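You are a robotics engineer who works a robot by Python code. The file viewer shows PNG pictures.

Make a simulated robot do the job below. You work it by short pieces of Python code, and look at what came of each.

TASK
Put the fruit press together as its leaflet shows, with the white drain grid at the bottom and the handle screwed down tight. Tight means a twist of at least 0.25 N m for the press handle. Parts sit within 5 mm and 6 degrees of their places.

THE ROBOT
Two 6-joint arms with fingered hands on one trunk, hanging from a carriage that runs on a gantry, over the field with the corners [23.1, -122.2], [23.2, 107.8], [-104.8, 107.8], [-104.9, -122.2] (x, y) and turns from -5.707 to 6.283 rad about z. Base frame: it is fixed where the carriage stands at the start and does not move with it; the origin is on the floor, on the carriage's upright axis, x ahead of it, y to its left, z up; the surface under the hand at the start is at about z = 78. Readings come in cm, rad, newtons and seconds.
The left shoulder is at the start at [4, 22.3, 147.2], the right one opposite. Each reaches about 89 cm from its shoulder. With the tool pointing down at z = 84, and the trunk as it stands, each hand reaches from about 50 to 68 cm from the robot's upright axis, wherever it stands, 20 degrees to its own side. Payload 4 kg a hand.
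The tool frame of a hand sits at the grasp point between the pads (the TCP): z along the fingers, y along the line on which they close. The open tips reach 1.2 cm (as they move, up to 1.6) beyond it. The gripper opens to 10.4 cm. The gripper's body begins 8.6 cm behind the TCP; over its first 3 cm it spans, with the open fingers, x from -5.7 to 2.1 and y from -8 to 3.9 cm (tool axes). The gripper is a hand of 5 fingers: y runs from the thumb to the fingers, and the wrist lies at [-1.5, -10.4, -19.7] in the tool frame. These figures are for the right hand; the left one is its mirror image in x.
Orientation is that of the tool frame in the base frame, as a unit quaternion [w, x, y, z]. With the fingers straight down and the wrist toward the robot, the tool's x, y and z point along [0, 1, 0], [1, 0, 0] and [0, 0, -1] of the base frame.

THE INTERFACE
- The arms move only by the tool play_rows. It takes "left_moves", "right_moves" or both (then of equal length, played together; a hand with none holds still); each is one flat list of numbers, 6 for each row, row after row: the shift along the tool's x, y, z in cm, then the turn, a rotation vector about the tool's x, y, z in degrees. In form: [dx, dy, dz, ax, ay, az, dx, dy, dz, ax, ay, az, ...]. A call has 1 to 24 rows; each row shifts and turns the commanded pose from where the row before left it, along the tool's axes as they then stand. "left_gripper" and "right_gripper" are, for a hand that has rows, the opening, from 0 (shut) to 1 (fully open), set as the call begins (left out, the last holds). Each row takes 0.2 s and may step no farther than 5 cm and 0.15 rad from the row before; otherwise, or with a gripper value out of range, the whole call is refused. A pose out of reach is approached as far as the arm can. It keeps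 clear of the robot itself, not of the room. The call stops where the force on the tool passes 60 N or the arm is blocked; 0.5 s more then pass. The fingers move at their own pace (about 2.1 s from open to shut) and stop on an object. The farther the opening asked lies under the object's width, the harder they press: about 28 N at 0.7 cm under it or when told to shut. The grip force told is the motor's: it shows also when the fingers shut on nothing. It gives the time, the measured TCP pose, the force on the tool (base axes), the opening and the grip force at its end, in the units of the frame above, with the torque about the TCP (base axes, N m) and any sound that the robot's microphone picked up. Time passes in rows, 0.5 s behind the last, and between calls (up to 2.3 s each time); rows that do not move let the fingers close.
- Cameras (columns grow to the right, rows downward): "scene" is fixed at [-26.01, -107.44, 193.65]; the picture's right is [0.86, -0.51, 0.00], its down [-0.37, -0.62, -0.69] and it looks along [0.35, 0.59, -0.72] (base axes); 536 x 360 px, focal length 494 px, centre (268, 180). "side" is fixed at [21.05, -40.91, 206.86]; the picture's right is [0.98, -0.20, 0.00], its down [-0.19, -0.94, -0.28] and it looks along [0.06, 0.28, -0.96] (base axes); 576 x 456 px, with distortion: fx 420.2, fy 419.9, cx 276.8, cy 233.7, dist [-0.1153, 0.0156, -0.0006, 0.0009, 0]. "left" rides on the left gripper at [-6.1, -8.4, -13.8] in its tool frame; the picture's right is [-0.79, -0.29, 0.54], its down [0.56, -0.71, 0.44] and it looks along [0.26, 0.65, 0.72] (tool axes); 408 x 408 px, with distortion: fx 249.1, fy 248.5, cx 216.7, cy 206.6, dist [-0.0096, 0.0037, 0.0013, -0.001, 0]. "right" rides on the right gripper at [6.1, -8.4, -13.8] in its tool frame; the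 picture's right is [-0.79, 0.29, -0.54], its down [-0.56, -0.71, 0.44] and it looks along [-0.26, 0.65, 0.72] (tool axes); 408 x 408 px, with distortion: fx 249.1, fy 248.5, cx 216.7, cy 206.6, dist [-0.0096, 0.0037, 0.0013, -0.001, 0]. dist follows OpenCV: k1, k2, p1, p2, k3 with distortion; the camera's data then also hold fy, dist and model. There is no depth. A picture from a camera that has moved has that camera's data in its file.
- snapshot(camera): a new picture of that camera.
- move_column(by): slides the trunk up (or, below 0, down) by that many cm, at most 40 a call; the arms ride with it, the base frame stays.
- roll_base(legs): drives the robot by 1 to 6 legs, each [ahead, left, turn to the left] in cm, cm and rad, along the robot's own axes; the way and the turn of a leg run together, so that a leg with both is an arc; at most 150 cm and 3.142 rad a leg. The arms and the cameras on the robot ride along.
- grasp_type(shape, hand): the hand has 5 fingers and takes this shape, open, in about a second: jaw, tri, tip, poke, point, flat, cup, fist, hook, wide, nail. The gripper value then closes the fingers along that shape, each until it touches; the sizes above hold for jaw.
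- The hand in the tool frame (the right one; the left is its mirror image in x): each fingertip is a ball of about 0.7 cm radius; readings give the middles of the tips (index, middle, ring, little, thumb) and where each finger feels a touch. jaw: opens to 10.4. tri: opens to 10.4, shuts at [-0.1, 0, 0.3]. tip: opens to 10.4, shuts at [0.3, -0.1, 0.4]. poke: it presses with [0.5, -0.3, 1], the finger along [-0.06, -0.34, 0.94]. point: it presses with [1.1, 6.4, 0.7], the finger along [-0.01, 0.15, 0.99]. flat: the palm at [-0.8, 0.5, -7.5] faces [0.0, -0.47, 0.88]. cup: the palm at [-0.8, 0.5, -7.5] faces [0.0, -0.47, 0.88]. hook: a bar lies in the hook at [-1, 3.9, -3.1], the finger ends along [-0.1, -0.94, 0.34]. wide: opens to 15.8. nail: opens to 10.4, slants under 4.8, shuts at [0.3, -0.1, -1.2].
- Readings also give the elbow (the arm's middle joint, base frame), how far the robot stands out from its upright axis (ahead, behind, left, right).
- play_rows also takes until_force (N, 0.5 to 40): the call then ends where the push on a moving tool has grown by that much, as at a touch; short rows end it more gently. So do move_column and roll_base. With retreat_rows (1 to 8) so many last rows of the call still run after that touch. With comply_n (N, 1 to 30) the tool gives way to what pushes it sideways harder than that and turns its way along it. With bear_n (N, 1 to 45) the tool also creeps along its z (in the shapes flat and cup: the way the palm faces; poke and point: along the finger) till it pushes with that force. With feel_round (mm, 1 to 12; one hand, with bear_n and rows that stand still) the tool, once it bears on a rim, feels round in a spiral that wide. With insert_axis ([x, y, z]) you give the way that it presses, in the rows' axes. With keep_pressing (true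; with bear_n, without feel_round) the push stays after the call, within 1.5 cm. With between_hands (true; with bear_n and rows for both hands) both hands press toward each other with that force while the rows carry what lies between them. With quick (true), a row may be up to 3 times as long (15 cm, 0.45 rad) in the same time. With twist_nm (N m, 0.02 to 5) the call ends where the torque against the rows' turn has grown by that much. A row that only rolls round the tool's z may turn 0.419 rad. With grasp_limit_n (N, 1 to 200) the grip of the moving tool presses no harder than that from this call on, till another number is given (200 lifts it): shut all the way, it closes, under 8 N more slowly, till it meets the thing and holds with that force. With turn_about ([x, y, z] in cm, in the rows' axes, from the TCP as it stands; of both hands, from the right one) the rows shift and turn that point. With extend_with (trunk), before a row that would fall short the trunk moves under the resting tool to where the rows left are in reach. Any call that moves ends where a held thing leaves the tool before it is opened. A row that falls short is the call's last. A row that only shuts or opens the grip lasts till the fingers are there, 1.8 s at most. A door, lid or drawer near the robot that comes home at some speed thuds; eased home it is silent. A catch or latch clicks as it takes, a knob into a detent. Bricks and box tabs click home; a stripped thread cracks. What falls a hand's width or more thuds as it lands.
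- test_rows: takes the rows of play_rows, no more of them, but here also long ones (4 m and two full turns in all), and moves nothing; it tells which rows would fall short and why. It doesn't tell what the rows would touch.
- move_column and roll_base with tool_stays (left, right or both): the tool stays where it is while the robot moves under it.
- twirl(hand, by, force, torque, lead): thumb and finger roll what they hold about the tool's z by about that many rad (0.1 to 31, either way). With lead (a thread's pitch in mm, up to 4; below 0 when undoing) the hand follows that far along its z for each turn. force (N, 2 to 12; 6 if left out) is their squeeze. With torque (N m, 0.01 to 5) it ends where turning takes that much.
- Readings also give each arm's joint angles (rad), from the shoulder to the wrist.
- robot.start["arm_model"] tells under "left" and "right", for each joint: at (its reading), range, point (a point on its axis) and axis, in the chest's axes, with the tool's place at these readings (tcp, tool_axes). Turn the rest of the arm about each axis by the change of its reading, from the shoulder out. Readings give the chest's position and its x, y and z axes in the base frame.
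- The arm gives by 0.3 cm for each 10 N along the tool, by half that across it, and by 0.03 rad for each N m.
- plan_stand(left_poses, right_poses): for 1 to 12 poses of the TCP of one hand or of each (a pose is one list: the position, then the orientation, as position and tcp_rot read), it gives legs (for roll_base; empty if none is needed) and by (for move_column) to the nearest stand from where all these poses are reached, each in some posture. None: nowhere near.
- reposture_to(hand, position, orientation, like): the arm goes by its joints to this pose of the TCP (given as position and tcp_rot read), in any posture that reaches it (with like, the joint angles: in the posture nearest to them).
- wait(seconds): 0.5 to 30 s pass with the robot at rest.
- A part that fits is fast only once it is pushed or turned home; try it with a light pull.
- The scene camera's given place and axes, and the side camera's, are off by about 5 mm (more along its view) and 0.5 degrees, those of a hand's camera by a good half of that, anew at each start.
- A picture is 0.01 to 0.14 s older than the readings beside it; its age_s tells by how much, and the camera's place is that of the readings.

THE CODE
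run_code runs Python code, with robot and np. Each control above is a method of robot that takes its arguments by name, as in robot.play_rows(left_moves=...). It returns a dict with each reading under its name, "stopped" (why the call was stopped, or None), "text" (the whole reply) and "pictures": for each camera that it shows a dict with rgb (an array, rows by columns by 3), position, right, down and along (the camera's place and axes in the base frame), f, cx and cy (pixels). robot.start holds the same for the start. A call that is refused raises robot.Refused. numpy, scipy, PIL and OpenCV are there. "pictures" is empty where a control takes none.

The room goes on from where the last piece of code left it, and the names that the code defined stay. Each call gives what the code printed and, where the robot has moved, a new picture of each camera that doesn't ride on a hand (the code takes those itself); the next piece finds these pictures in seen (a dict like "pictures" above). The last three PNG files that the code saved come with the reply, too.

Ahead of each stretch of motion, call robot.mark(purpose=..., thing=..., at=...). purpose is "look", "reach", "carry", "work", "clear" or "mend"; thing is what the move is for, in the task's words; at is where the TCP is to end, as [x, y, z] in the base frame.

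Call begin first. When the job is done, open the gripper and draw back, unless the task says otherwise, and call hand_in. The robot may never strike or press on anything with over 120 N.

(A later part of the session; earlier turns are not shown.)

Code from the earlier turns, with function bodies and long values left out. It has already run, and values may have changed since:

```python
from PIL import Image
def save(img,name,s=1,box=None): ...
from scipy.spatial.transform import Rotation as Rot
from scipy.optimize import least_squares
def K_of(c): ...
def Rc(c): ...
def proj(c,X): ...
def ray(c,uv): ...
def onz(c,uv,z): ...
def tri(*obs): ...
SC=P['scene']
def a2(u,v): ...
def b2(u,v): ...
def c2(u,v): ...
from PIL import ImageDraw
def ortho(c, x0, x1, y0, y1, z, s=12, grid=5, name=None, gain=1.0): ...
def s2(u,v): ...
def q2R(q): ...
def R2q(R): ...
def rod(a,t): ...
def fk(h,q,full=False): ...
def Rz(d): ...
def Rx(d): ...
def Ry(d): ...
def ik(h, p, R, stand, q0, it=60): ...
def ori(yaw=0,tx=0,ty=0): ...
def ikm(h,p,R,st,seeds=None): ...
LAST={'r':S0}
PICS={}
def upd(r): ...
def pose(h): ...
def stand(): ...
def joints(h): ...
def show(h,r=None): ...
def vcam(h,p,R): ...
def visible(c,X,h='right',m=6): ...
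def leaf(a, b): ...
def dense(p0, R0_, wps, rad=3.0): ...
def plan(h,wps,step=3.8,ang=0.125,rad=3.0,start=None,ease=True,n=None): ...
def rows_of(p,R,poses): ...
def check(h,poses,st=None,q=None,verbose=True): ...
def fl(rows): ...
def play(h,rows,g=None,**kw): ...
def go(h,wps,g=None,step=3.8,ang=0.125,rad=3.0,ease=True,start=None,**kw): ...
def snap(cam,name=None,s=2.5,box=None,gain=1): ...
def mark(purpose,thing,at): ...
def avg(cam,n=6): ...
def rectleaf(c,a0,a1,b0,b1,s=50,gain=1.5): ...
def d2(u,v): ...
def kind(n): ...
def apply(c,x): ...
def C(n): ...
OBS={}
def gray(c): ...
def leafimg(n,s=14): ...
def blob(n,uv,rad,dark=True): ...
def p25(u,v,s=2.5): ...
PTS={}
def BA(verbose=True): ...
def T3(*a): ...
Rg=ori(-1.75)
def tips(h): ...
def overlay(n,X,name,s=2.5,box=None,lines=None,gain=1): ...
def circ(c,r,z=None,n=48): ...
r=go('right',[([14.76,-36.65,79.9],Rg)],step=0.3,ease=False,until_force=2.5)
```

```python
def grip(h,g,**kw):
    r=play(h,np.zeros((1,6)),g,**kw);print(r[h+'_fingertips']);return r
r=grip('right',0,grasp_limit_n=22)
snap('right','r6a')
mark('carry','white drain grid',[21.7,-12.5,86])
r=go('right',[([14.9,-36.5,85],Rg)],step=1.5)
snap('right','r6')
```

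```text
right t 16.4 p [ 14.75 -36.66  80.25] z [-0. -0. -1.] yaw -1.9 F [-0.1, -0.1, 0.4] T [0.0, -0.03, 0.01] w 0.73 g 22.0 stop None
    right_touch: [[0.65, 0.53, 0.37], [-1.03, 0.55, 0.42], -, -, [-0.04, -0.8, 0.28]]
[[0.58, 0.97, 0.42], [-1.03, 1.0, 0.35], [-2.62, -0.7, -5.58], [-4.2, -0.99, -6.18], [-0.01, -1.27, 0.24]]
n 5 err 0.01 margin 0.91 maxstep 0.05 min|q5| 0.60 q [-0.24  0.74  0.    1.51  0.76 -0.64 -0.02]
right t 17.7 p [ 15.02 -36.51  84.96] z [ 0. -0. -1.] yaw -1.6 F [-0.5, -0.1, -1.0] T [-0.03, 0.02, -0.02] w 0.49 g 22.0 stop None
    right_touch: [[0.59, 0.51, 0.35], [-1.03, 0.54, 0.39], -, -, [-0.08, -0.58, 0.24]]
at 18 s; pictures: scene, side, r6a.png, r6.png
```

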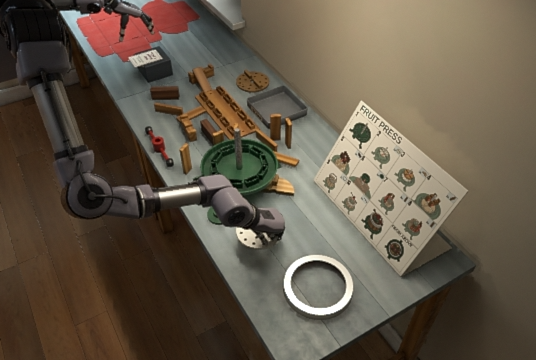

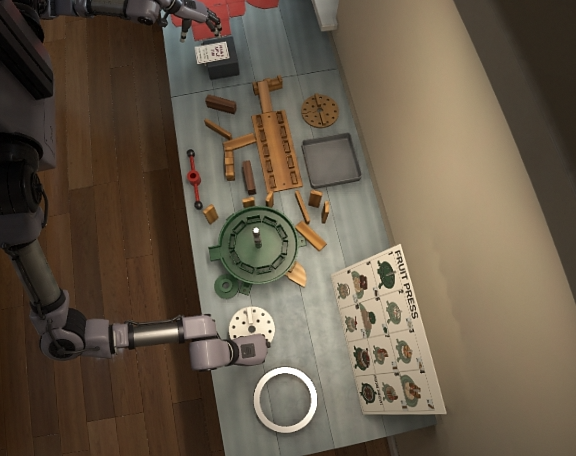

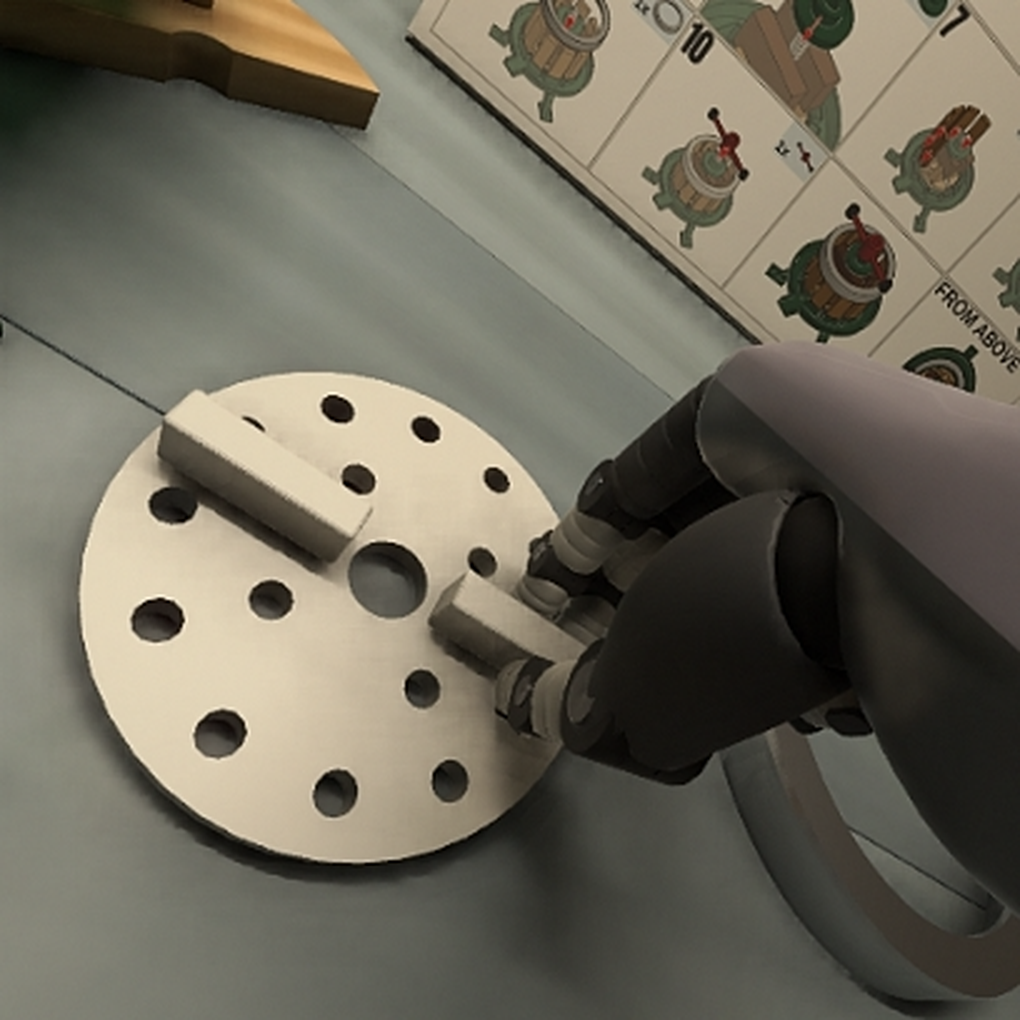

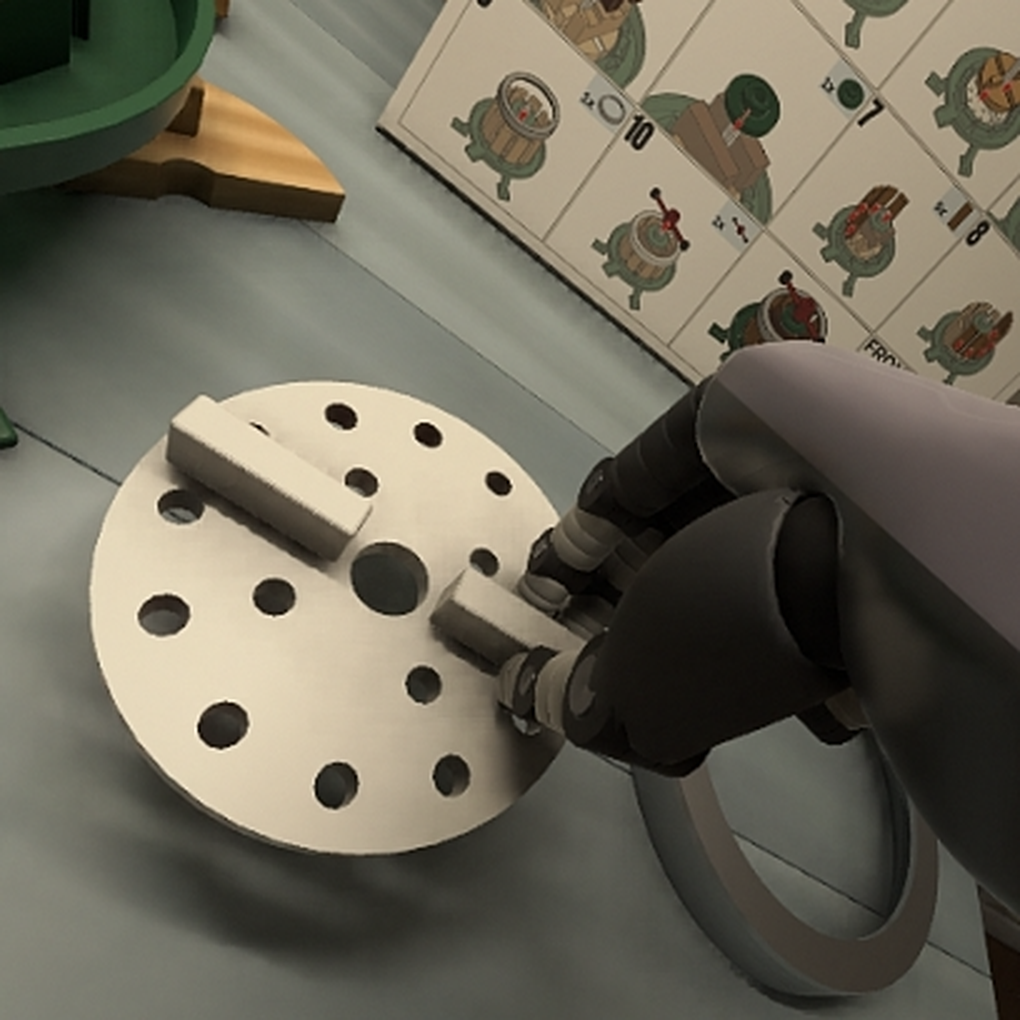

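```python
from scipy.ndimage import map_coordinates,gaussian_filter
def edge_pts(n,P3,T3_,search=3.,sign=0,sm=0.7,img=None):
    # P3 points on model edge, T3_ outward directions (3D); returns measured pixel edge points, normals, strength
    c=C(n);g=gaussian_filter(gray(c) if img is None else img,sm);u=proj(c,P3);return u,g
def fit_curves(n,curves,R,t,search=(5,3,2),img=None,free=(1,1,1,1,1,1),minstr=4,mask=None):
    # curves: list of (pts Nx3 in object frame, sign) ; sign of gradient along left normal ignored if 0
    c=C(n);g=gaussian_filter(gray(c) if img is None else img,0.7);free=np.array(free,bool)
    for sr in search:
        A=[];U=[];N=[]
        for pts,sg in curves:
            uv=proj(c,pts@R.T+t);tg=np.gradient(uv,axis=0);nn=np.c_[tg[:,1],-tg[:,0]];nn/=np.linalg.norm(nn,axis=1,keepdims=True)
            s=np.arange(-sr,sr+.01,.1)
            for p,u,v in zip(pts,uv,nn):
                if not(2<u[0]<g.shape[1]-3 and 2<u[1]<g.shape[0]-3): continue
                if mask is not None and mask[int(u[1]),int(u[0])]: continue
                pr=map_coordinates(g,[u[1]+s*v[1],u[0]+s*v[0]],order=3,mode='nearest');d=np.gradient(pr,s);d=np.abs(d) if sg==0 else d*sg;k=d.argmax()
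                if d[k]>minstr and 0<k<len(s)-1: A.append(p);U.append(u+s[k]*v);N.append(v)
        A,U,N=map(np.array,(A,U,N))
        def mk(x):
            y=np.zeros(6);y[free]=x;return Rot.from_rotvec(y[:3]).as_matrix()@R,t+y[3:]
        def f(x):
            R1,t1=mk(x);return ((proj(c,A@R1.T+t1)-U)*N).sum(1)
        s_=least_squares(f,np.zeros(free.sum()),loss='cauchy',f_scale=.4);R,t=mk(s_.x)
    return R,t,len(A),float(np.median(np.abs(s_.fun)))
gm=[(3.0*np.cos(a),3.0*np.sin(a)) for a in np.radians([45,135,225,315])]+[(5.3*np.cos(a),5.3*np.sin(a)) for a in np.radians([15,45,135,165,195,225,-15])]
GC=[(circ([x,y,0],.47,n=16),0) for x,y in gm]+[(circ([0,0,0],1.08,n=30),0),(circ([0,0,0],6.6,n=80)[:55],0)]
print(fit_curves('r5',GC,Rz(-1.75),np.array([14.89,-32.35,79.1])))
def inhand(n,R,t): 
    c=PICS[n];return c['tR'].T@R,c['tR'].T@(t-c['tp'])
for n,z in(('r6a',79.1),('r6',83.8)):
    R,t,k,e=fit_curves(n,GC,Rz(-1.75),np.array([14.9,-32.3,z]));print(n,np.degrees(Rot.from_matrix(R).as_rotvec()),t,k,e,inhand(n,R,t)[1])
overlay('r6',tips('right'),'a.png',lines=[p@R.T+t for p,_ in GC])
```

```text
(array([[ 1.  ,  0.03, -0.  ],
       [-0.03,  1.  , -0.  ],
       [ 0.  ,  0.  ,  1.  ]]), array([ 14.86, -32.43,  79.09]), 273, 0.10388345616249176)
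r6a [ 0.16 -0.1  -2.11] [ 14.72 -32.47  79.05] 271 0.10321120800929902 [ 4.19 -0.18  1.19]
r6 [-2.64  0.69 -2.89] [ 15.04 -32.37  83.55] 269 0.101977734422567 [ 4.14 -0.1   1.41]
at 18 s; pictures: a.png
```

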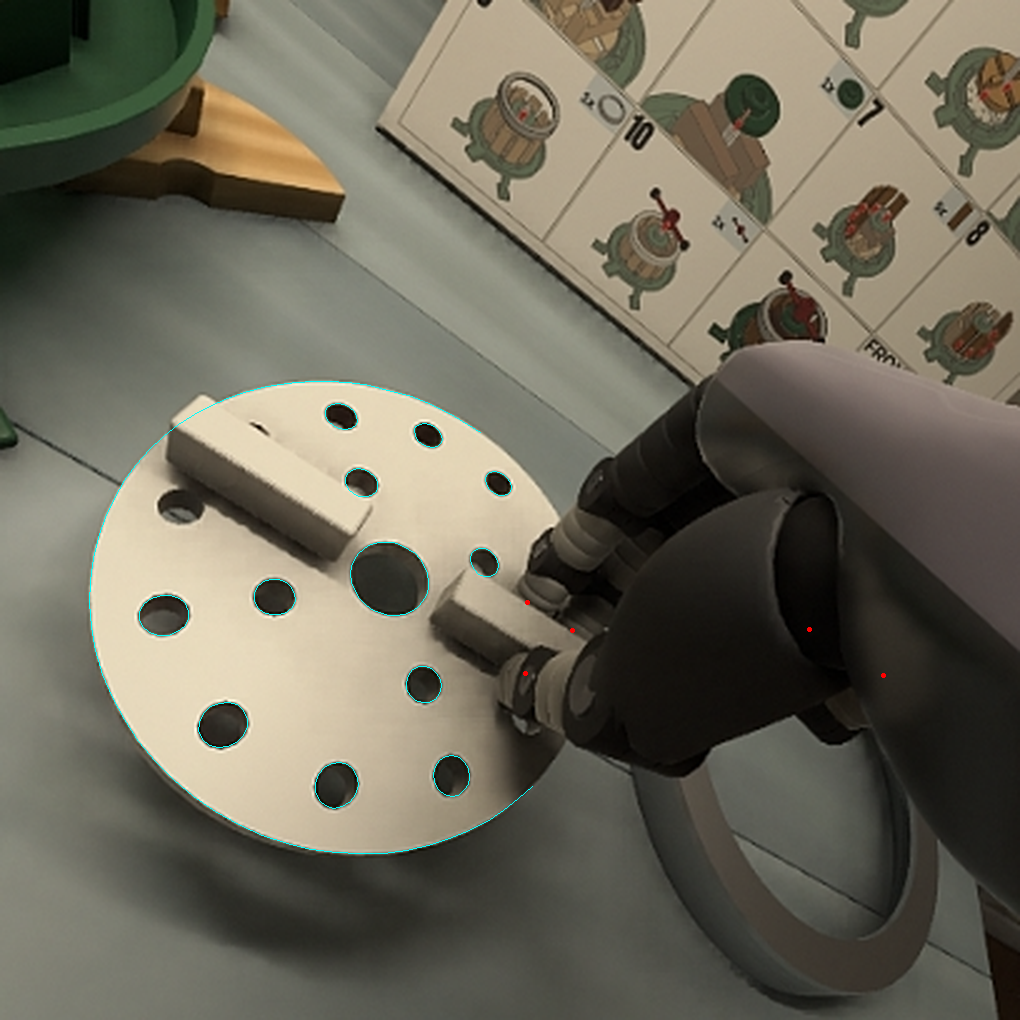

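```python
IH=inhand('r6',R,t)
def toolfor(Ro,to,IH):
    Rt=Ro@IH[0].T;return np.array(to,float)-Rt@IH[1],Rt
PC=np.array([21.70,-8.22])
p,Rt=toolfor(np.eye(3),[*PC,101.8],IH);print(p)
r=go('right',[([17,-29,98],Rt),([19.5,-21,p[2]+.3],Rt),(p,Rt)],step=3.2)
snap('right','r7')
def predict(n,IH): c=PICS[n];return c['tR']@IH[0],c['tp']+c['tR']@IH[1]
R,t,k,e=fit_curves('r7',GC,*predict('r7',IH));print(np.degrees(Rot.from_matrix(R).as_rotvec()),t,k,e,inhand('r7',R,t)[1])
overlay('r7',None,'a.png',lines=[p@R.T+t for p,_ in GC]+[circ(PC,.75,99.72)])
```

```text
[ 21.87 -12.42 103.02]
n 13 err 0.01 margin 0.35 maxstep 0.17 min|q5| 0.65 q [ 0.04  0.19  0.    2.14  0.2  -1.5   0.11]
right t 20.7 p [ 21.66 -12.42 103.05] z [ 0.01  0.05 -1.  ] yaw 1.4 F [-0.3, 0.0, -2.0] T [-0.09, -0.03, -0.02] w 0.46 g 21.8 stop None
    right_touch: [[0.72, 0.55, 0.42], [-0.98, 0.48, 0.3], -, -, [-0.06, -0.68, 0.35]]
[-2.12 -0.5  -2.43] [ 21.77  -8.13 101.73] 268 0.103362784706275 [4.22 0.19 1.52]
at 21 s; pictures: scene, side, r7.png, a.png
```

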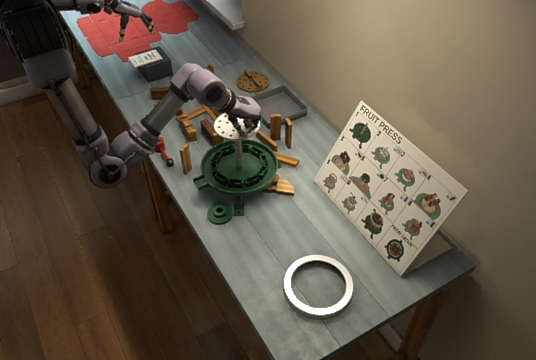

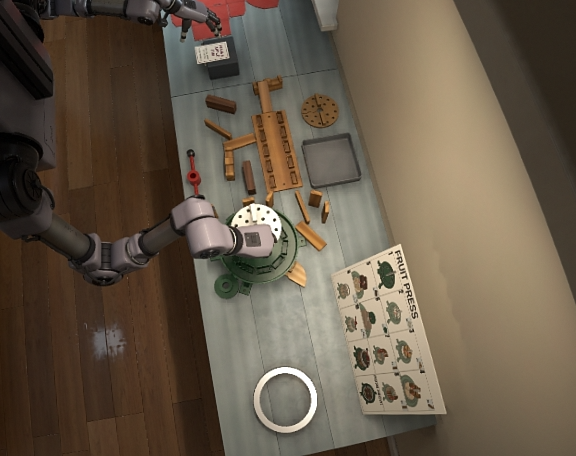

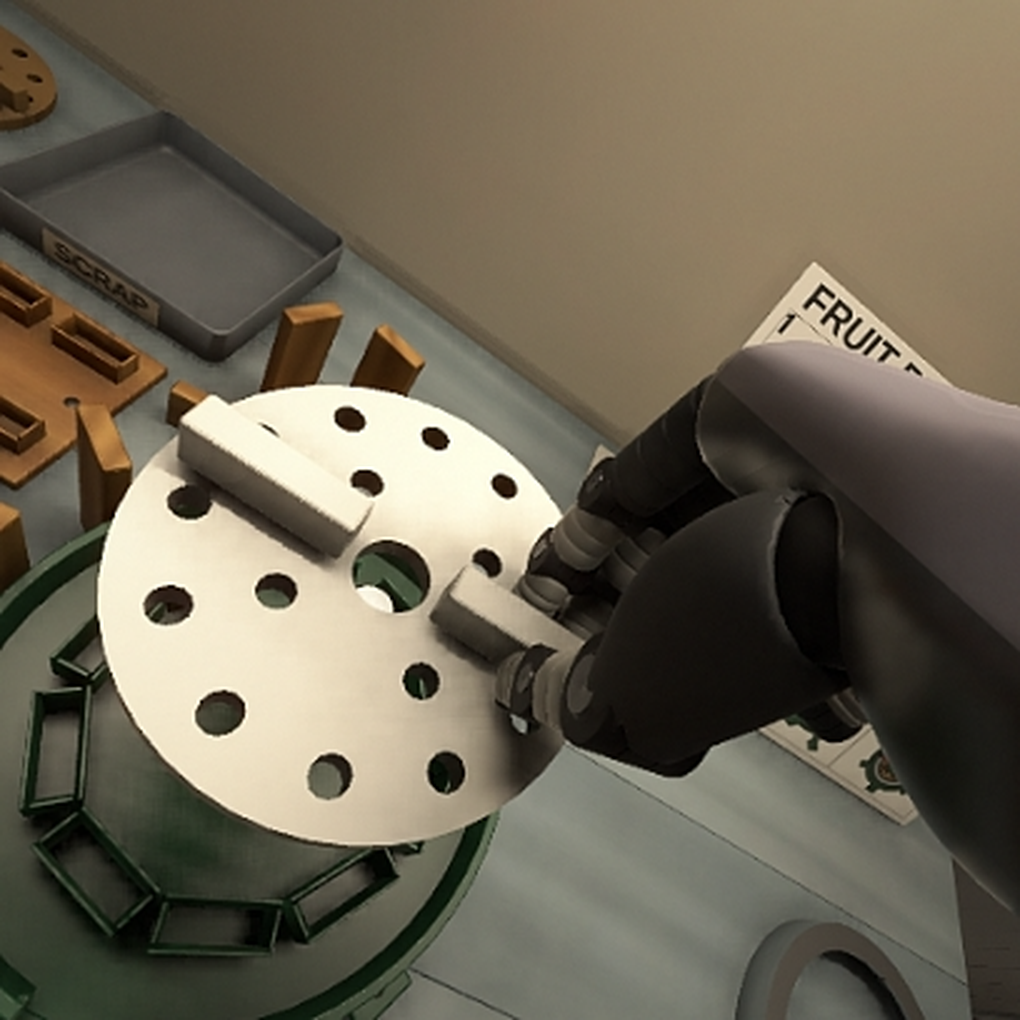

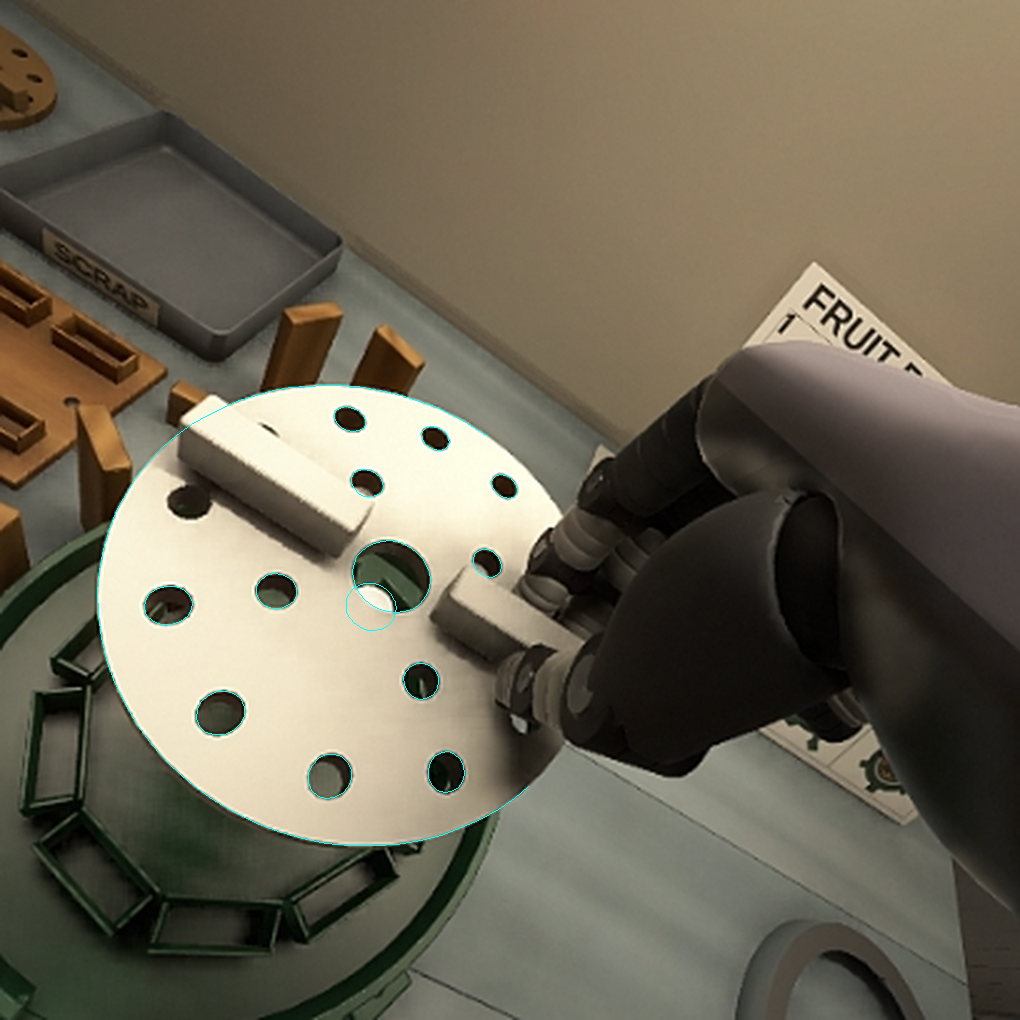

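```python
IH=inhand('r7',R,t)
p1,Rt=toolfor(np.eye(3),[*PC,100.9],IH);p2,_=toolfor(np.eye(3),[*PC,98.5],IH);p3,_=toolfor(np.eye(3),[*PC,86.8],IH)
r=go('right',[(p1,Rt),(p2,Rt)],step=0.6,rad=0,ease=False,until_force=4)
if not r['stopped']:
    r=go('right',[(p3,Rt)],step=1.5,until_force=5)
snap('right','r8')
R,t,k,e=fit_curves('r8',GC,*predict('r8',IH));print(np.degrees(Rot.from_matrix(R).as_rotvec()),t,k,e,inhand('r8',R,t)[1])
```

```text
n 6 err 0.01 margin 0.38 maxstep 0.06 min|q5| 1.39 q [-0.    0.24  0.    2.07  0.3  -1.39  0.09]
right t 22.5 p [ 21.93 -12.63  99.73] z [ 0.    0.09 -1.  ] yaw 3.7 F [-1.5, 1.7, -0.3] T [-0.01, 0.0, 0.03] w 0.43 g 22.2 stop None
    right_touch: [[0.72, 0.54, 0.34], [-1.05, 0.52, 0.3], -, -, [0.01, -0.65, 0.36]]
n 10 err 0.00 margin 0.47 maxstep 0.04 min|q5| 1.05 q [-0.06  0.17  0.    1.76  0.27 -1.05 -0.03]
right t 27.7 p [ 21.76 -12.8   88.  ] z [ 0.    0.09 -1.  ] yaw 3.7 F [0.3, 0.8, -1.6] T [-0.02, -0.02, -0.01] w 0.44 g 21.5 stop None
    right_touch: [[0.79, 0.49, 0.42], [-0.97, 0.48, 0.39], -, -, [0.01, -0.66, 0.33]]
[-0.08 -0.96  0.6 ] [21.69 -8.37 86.86] 240 0.10656610795550223 [4.31 0.21 1.52]
at 28 s; pictures: scene, side, r8.png
```

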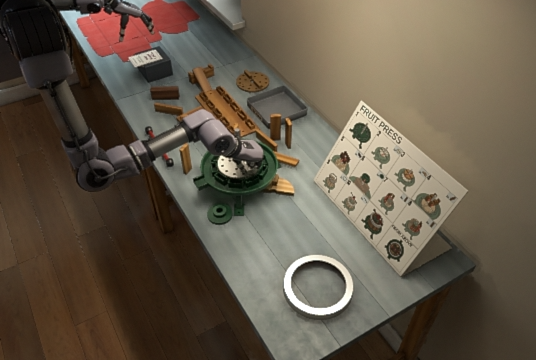

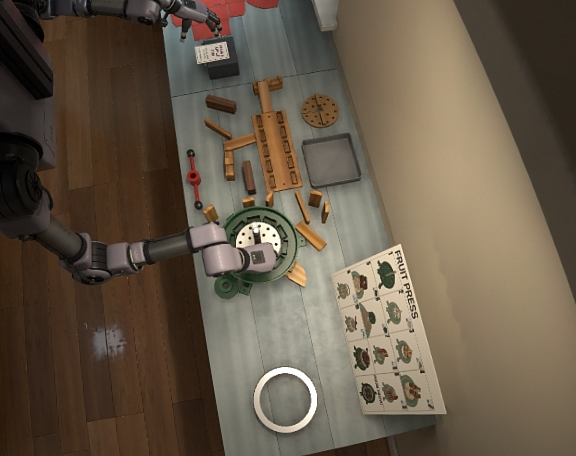

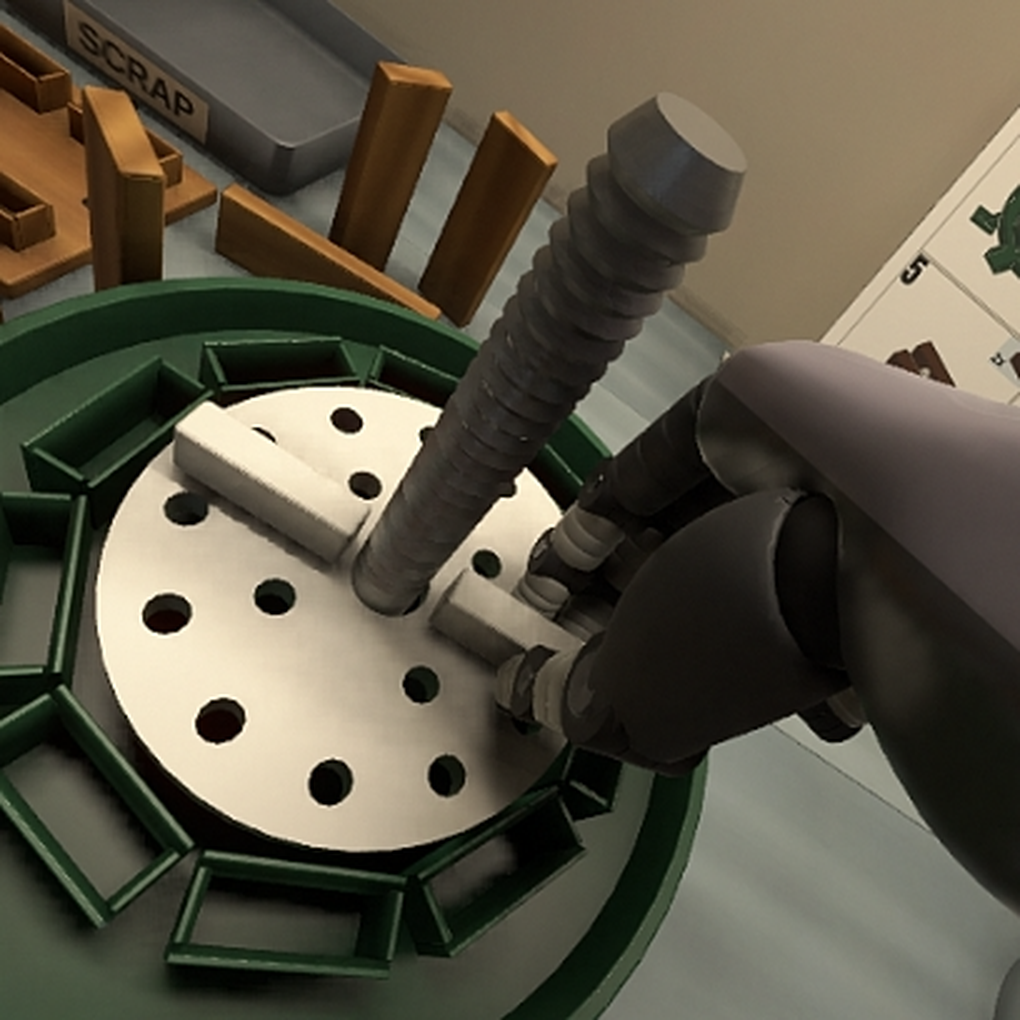

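```python
IH=inhand('r8',R,t)
p3,Rt=toolfor(np.eye(3),[*PC,83.6],IH)
r=go('right',[(p3,Rt)],step=0.4,ease=False,until_force=3)
snap('right','r9')
R,t,k,e=fit_curves('r9',GC,*predict('r9',IH));print(np.degrees(Rot.from_matrix(R).as_rotvec()),t,k,e,inhand('r9',R,t)[1])
```

```text
n 9 err 0.00 margin 0.55 maxstep 0.01 min|q5| 0.97 q [-0.04  0.15  0.    1.65  0.27 -0.97 -0.05]
right t 29.6 p [ 21.67 -12.56  86.22] z [-0.01  0.09 -1.  ] yaw 3.7 F [0.3, 0.2, -0.4] T [-0.05, 0.0, -0.01] w 0.48 g 21.8 stop stopped in row 7 (right hand): the force on the tool changed by as much as was asked; the commanded pose now lies on the row's line, as far along as the tool got
    right_touch: [[0.71, 0.45, 0.24], [-1.03, 0.39, 0.24], -, -, [0.02, -0.61, 0.28]]
[ 0.26 -0.05  0.34] [21.6  -8.31 85.13] 243 0.10749554308795232 [4.13 0.21 1.47]
at 30 s; pictures: scene, side, r9.png
```

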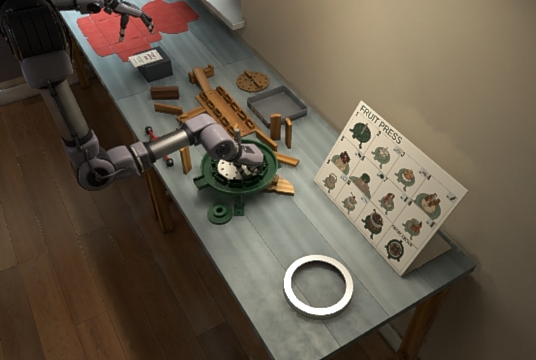

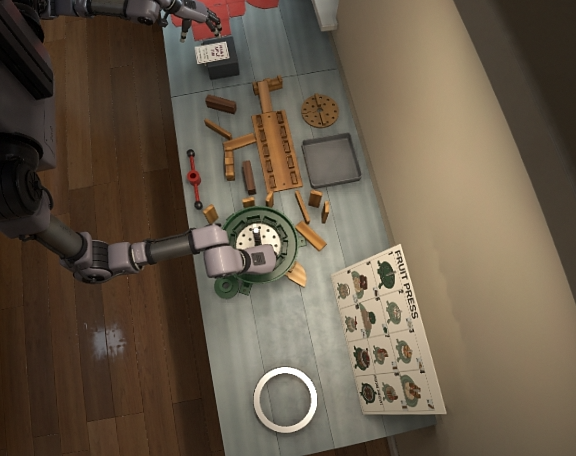

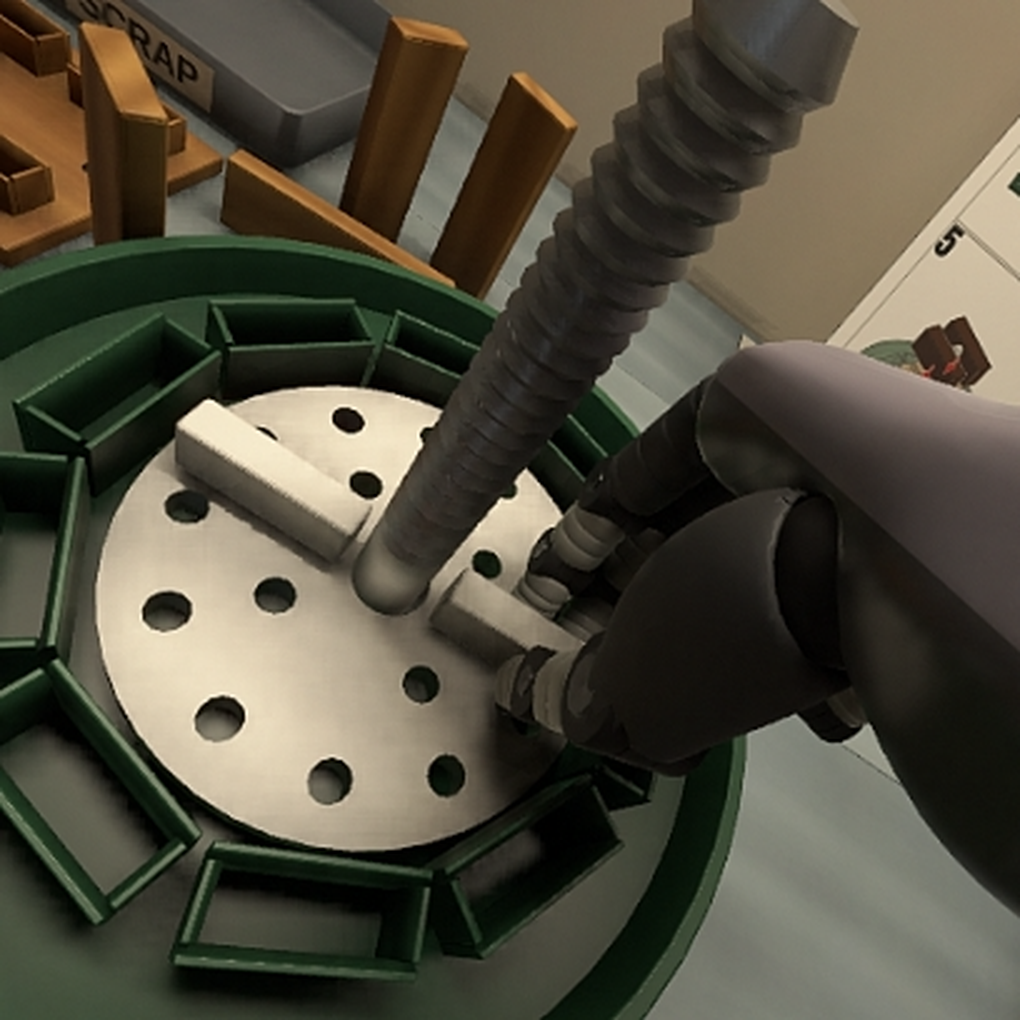

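```python
mark('clear','white drain grid',[21,-18,95])
r=grip('right',0.22)
p,Rt=pose('right')
r=go('right',[(p+[0,-0.3,5],Rt),([21,-18,95],ori(12))])
PICS['r10']=avg('right');snap('right','r10b')
R,t,k,e=fit_curves('r10',GC,Rz(0.3),np.array([21.6,-8.3,85.13]));print(np.degrees(Rot.from_matrix(R).as_rotvec()),t,k,e)
print(T3(('r4',p25(331,285)),('r5',p25(377,117)),('r6',p25(345,196)),('r1',p25(336,686))))
print(T3(('r4',p25(323,305)),('r5',p25(366,151)),('r6',p25(336,222))))
print('knob',T3(('r4',p25(209,219)),('r5',p25(216,40)),('r6',p25(194,137))))
I=[ortho(C(n),18,38,-26,-8,79.65,28,1,None,1.5) for n in('r5','r4','SD','SC')]
W=Image.new('RGB',(1120,1008));[W.paste(im,(560*(i%2),504*(i//2))) for i,im in enumerate(I)];W.save('a.png')
```

```text
right t 31.1 p [ 21.69 -12.56  86.26] z [-0.01  0.08 -1.  ] yaw 3.4 F [0.4, 0.6, -0.6] T [-0.01, 0.02, 0.01] w 2.35 g 0.1 stop None
[[0.7, 1.88, 0.43], [-1.01, 1.86, 0.33], [-2.63, -0.63, -5.64], [-4.18, -1.02, -6.17], [-0.04, -1.91, 0.29]]
n 5 err 0.00 margin 0.57 maxstep 0.09 min|q5| 1.06 q [-0.07  0.42  0.    1.94  0.47 -1.19 -0.06]
right t 32.6 p [ 21.02 -18.02  95.05] z [-0. -0. -1.] yaw 12.0 F [1.8, -0.6, 0.4] T [0.02, 0.01, -0.03] w 2.34 g 0.0 stop None
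[ 0.21 -0.16  0.34] [21.64 -8.34 85.19] 223 0.10396035348557318
(array([ 33.26, -22.61,  79.61]), [0.046347330261177114, 0.14333114632566474, 0.0916511637450228, 0.11124336145010892])
(array([ 32.96, -22.82,  78.33]), [0.09053965740363584, 0.07264871991750567, 0.06557551867412355])
knob (array([ 29.97, -17.53,  79.89]), [0.08450494955463182, 0.11267242557691079, 0.16661092897018612])
at 33 s; pictures: scene, side, r10b.png, a.png
```

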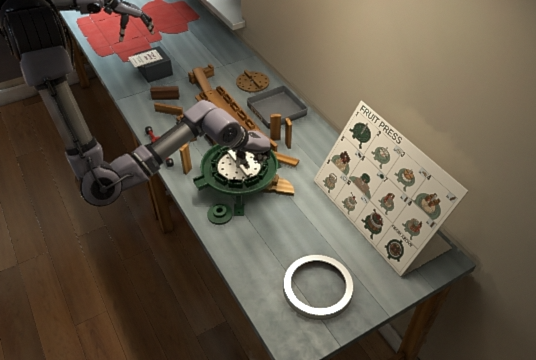

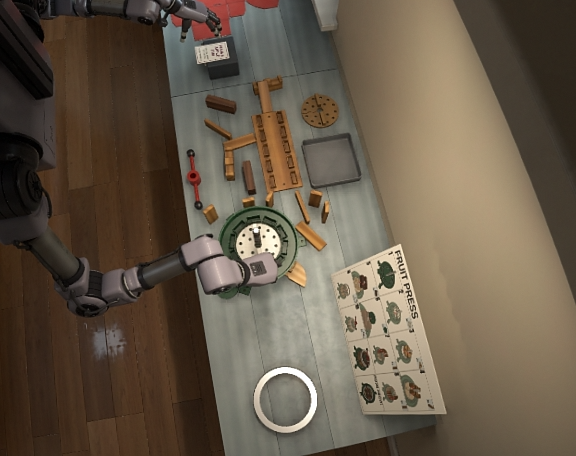

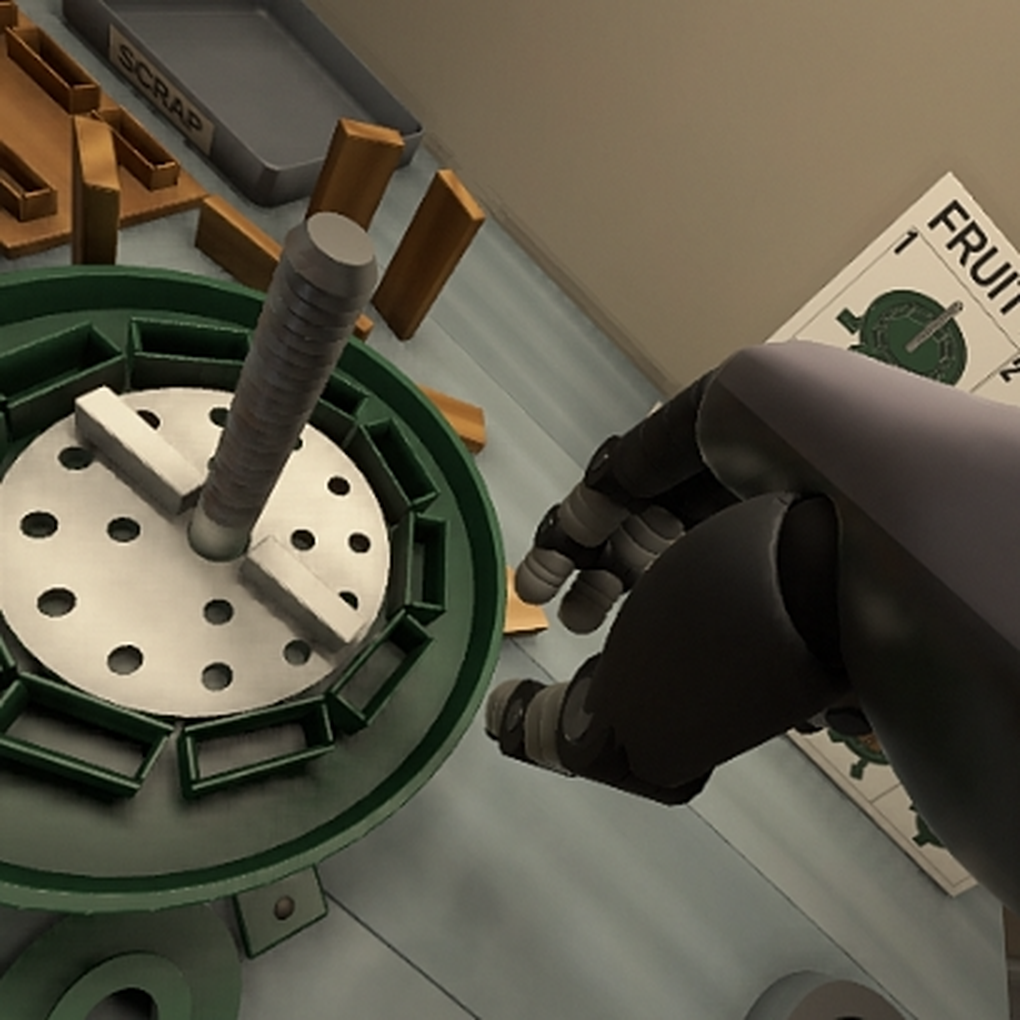

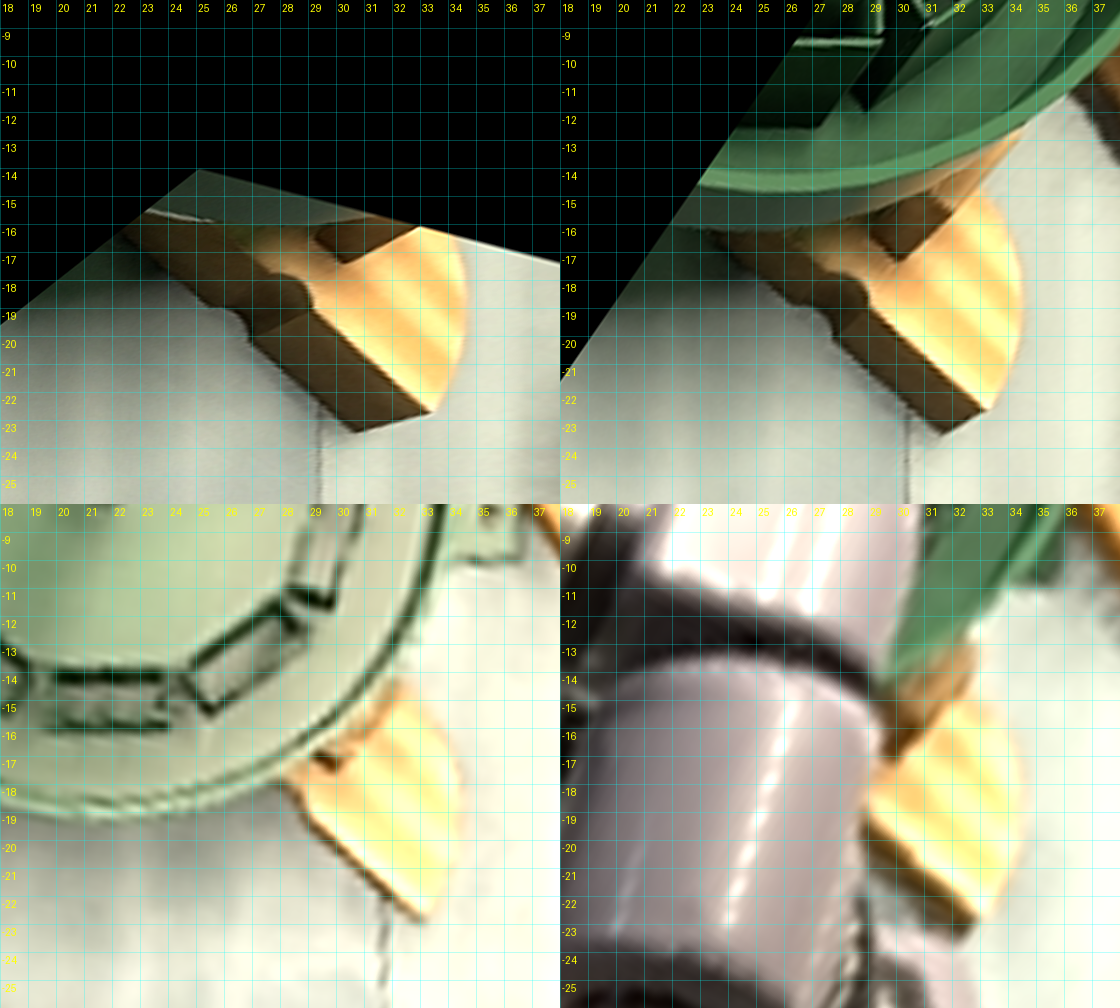

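```python
c=PICS['SD'];save(np.clip(255*(c['rgb']/200)**.8,0,255),'a.png',11,(205,185,315,285))
save(np.clip(255*(SC['rgb']/200)**.7,0,255),'b.png',10,(185,120,305,225))
save(np.clip(255*(PICS['r4']['rgb']/200)**.55,0,255),'c.png',6,(0,0,170,170))
```

```text
at 33 s; pictures: a.png, b.png, c.png
```

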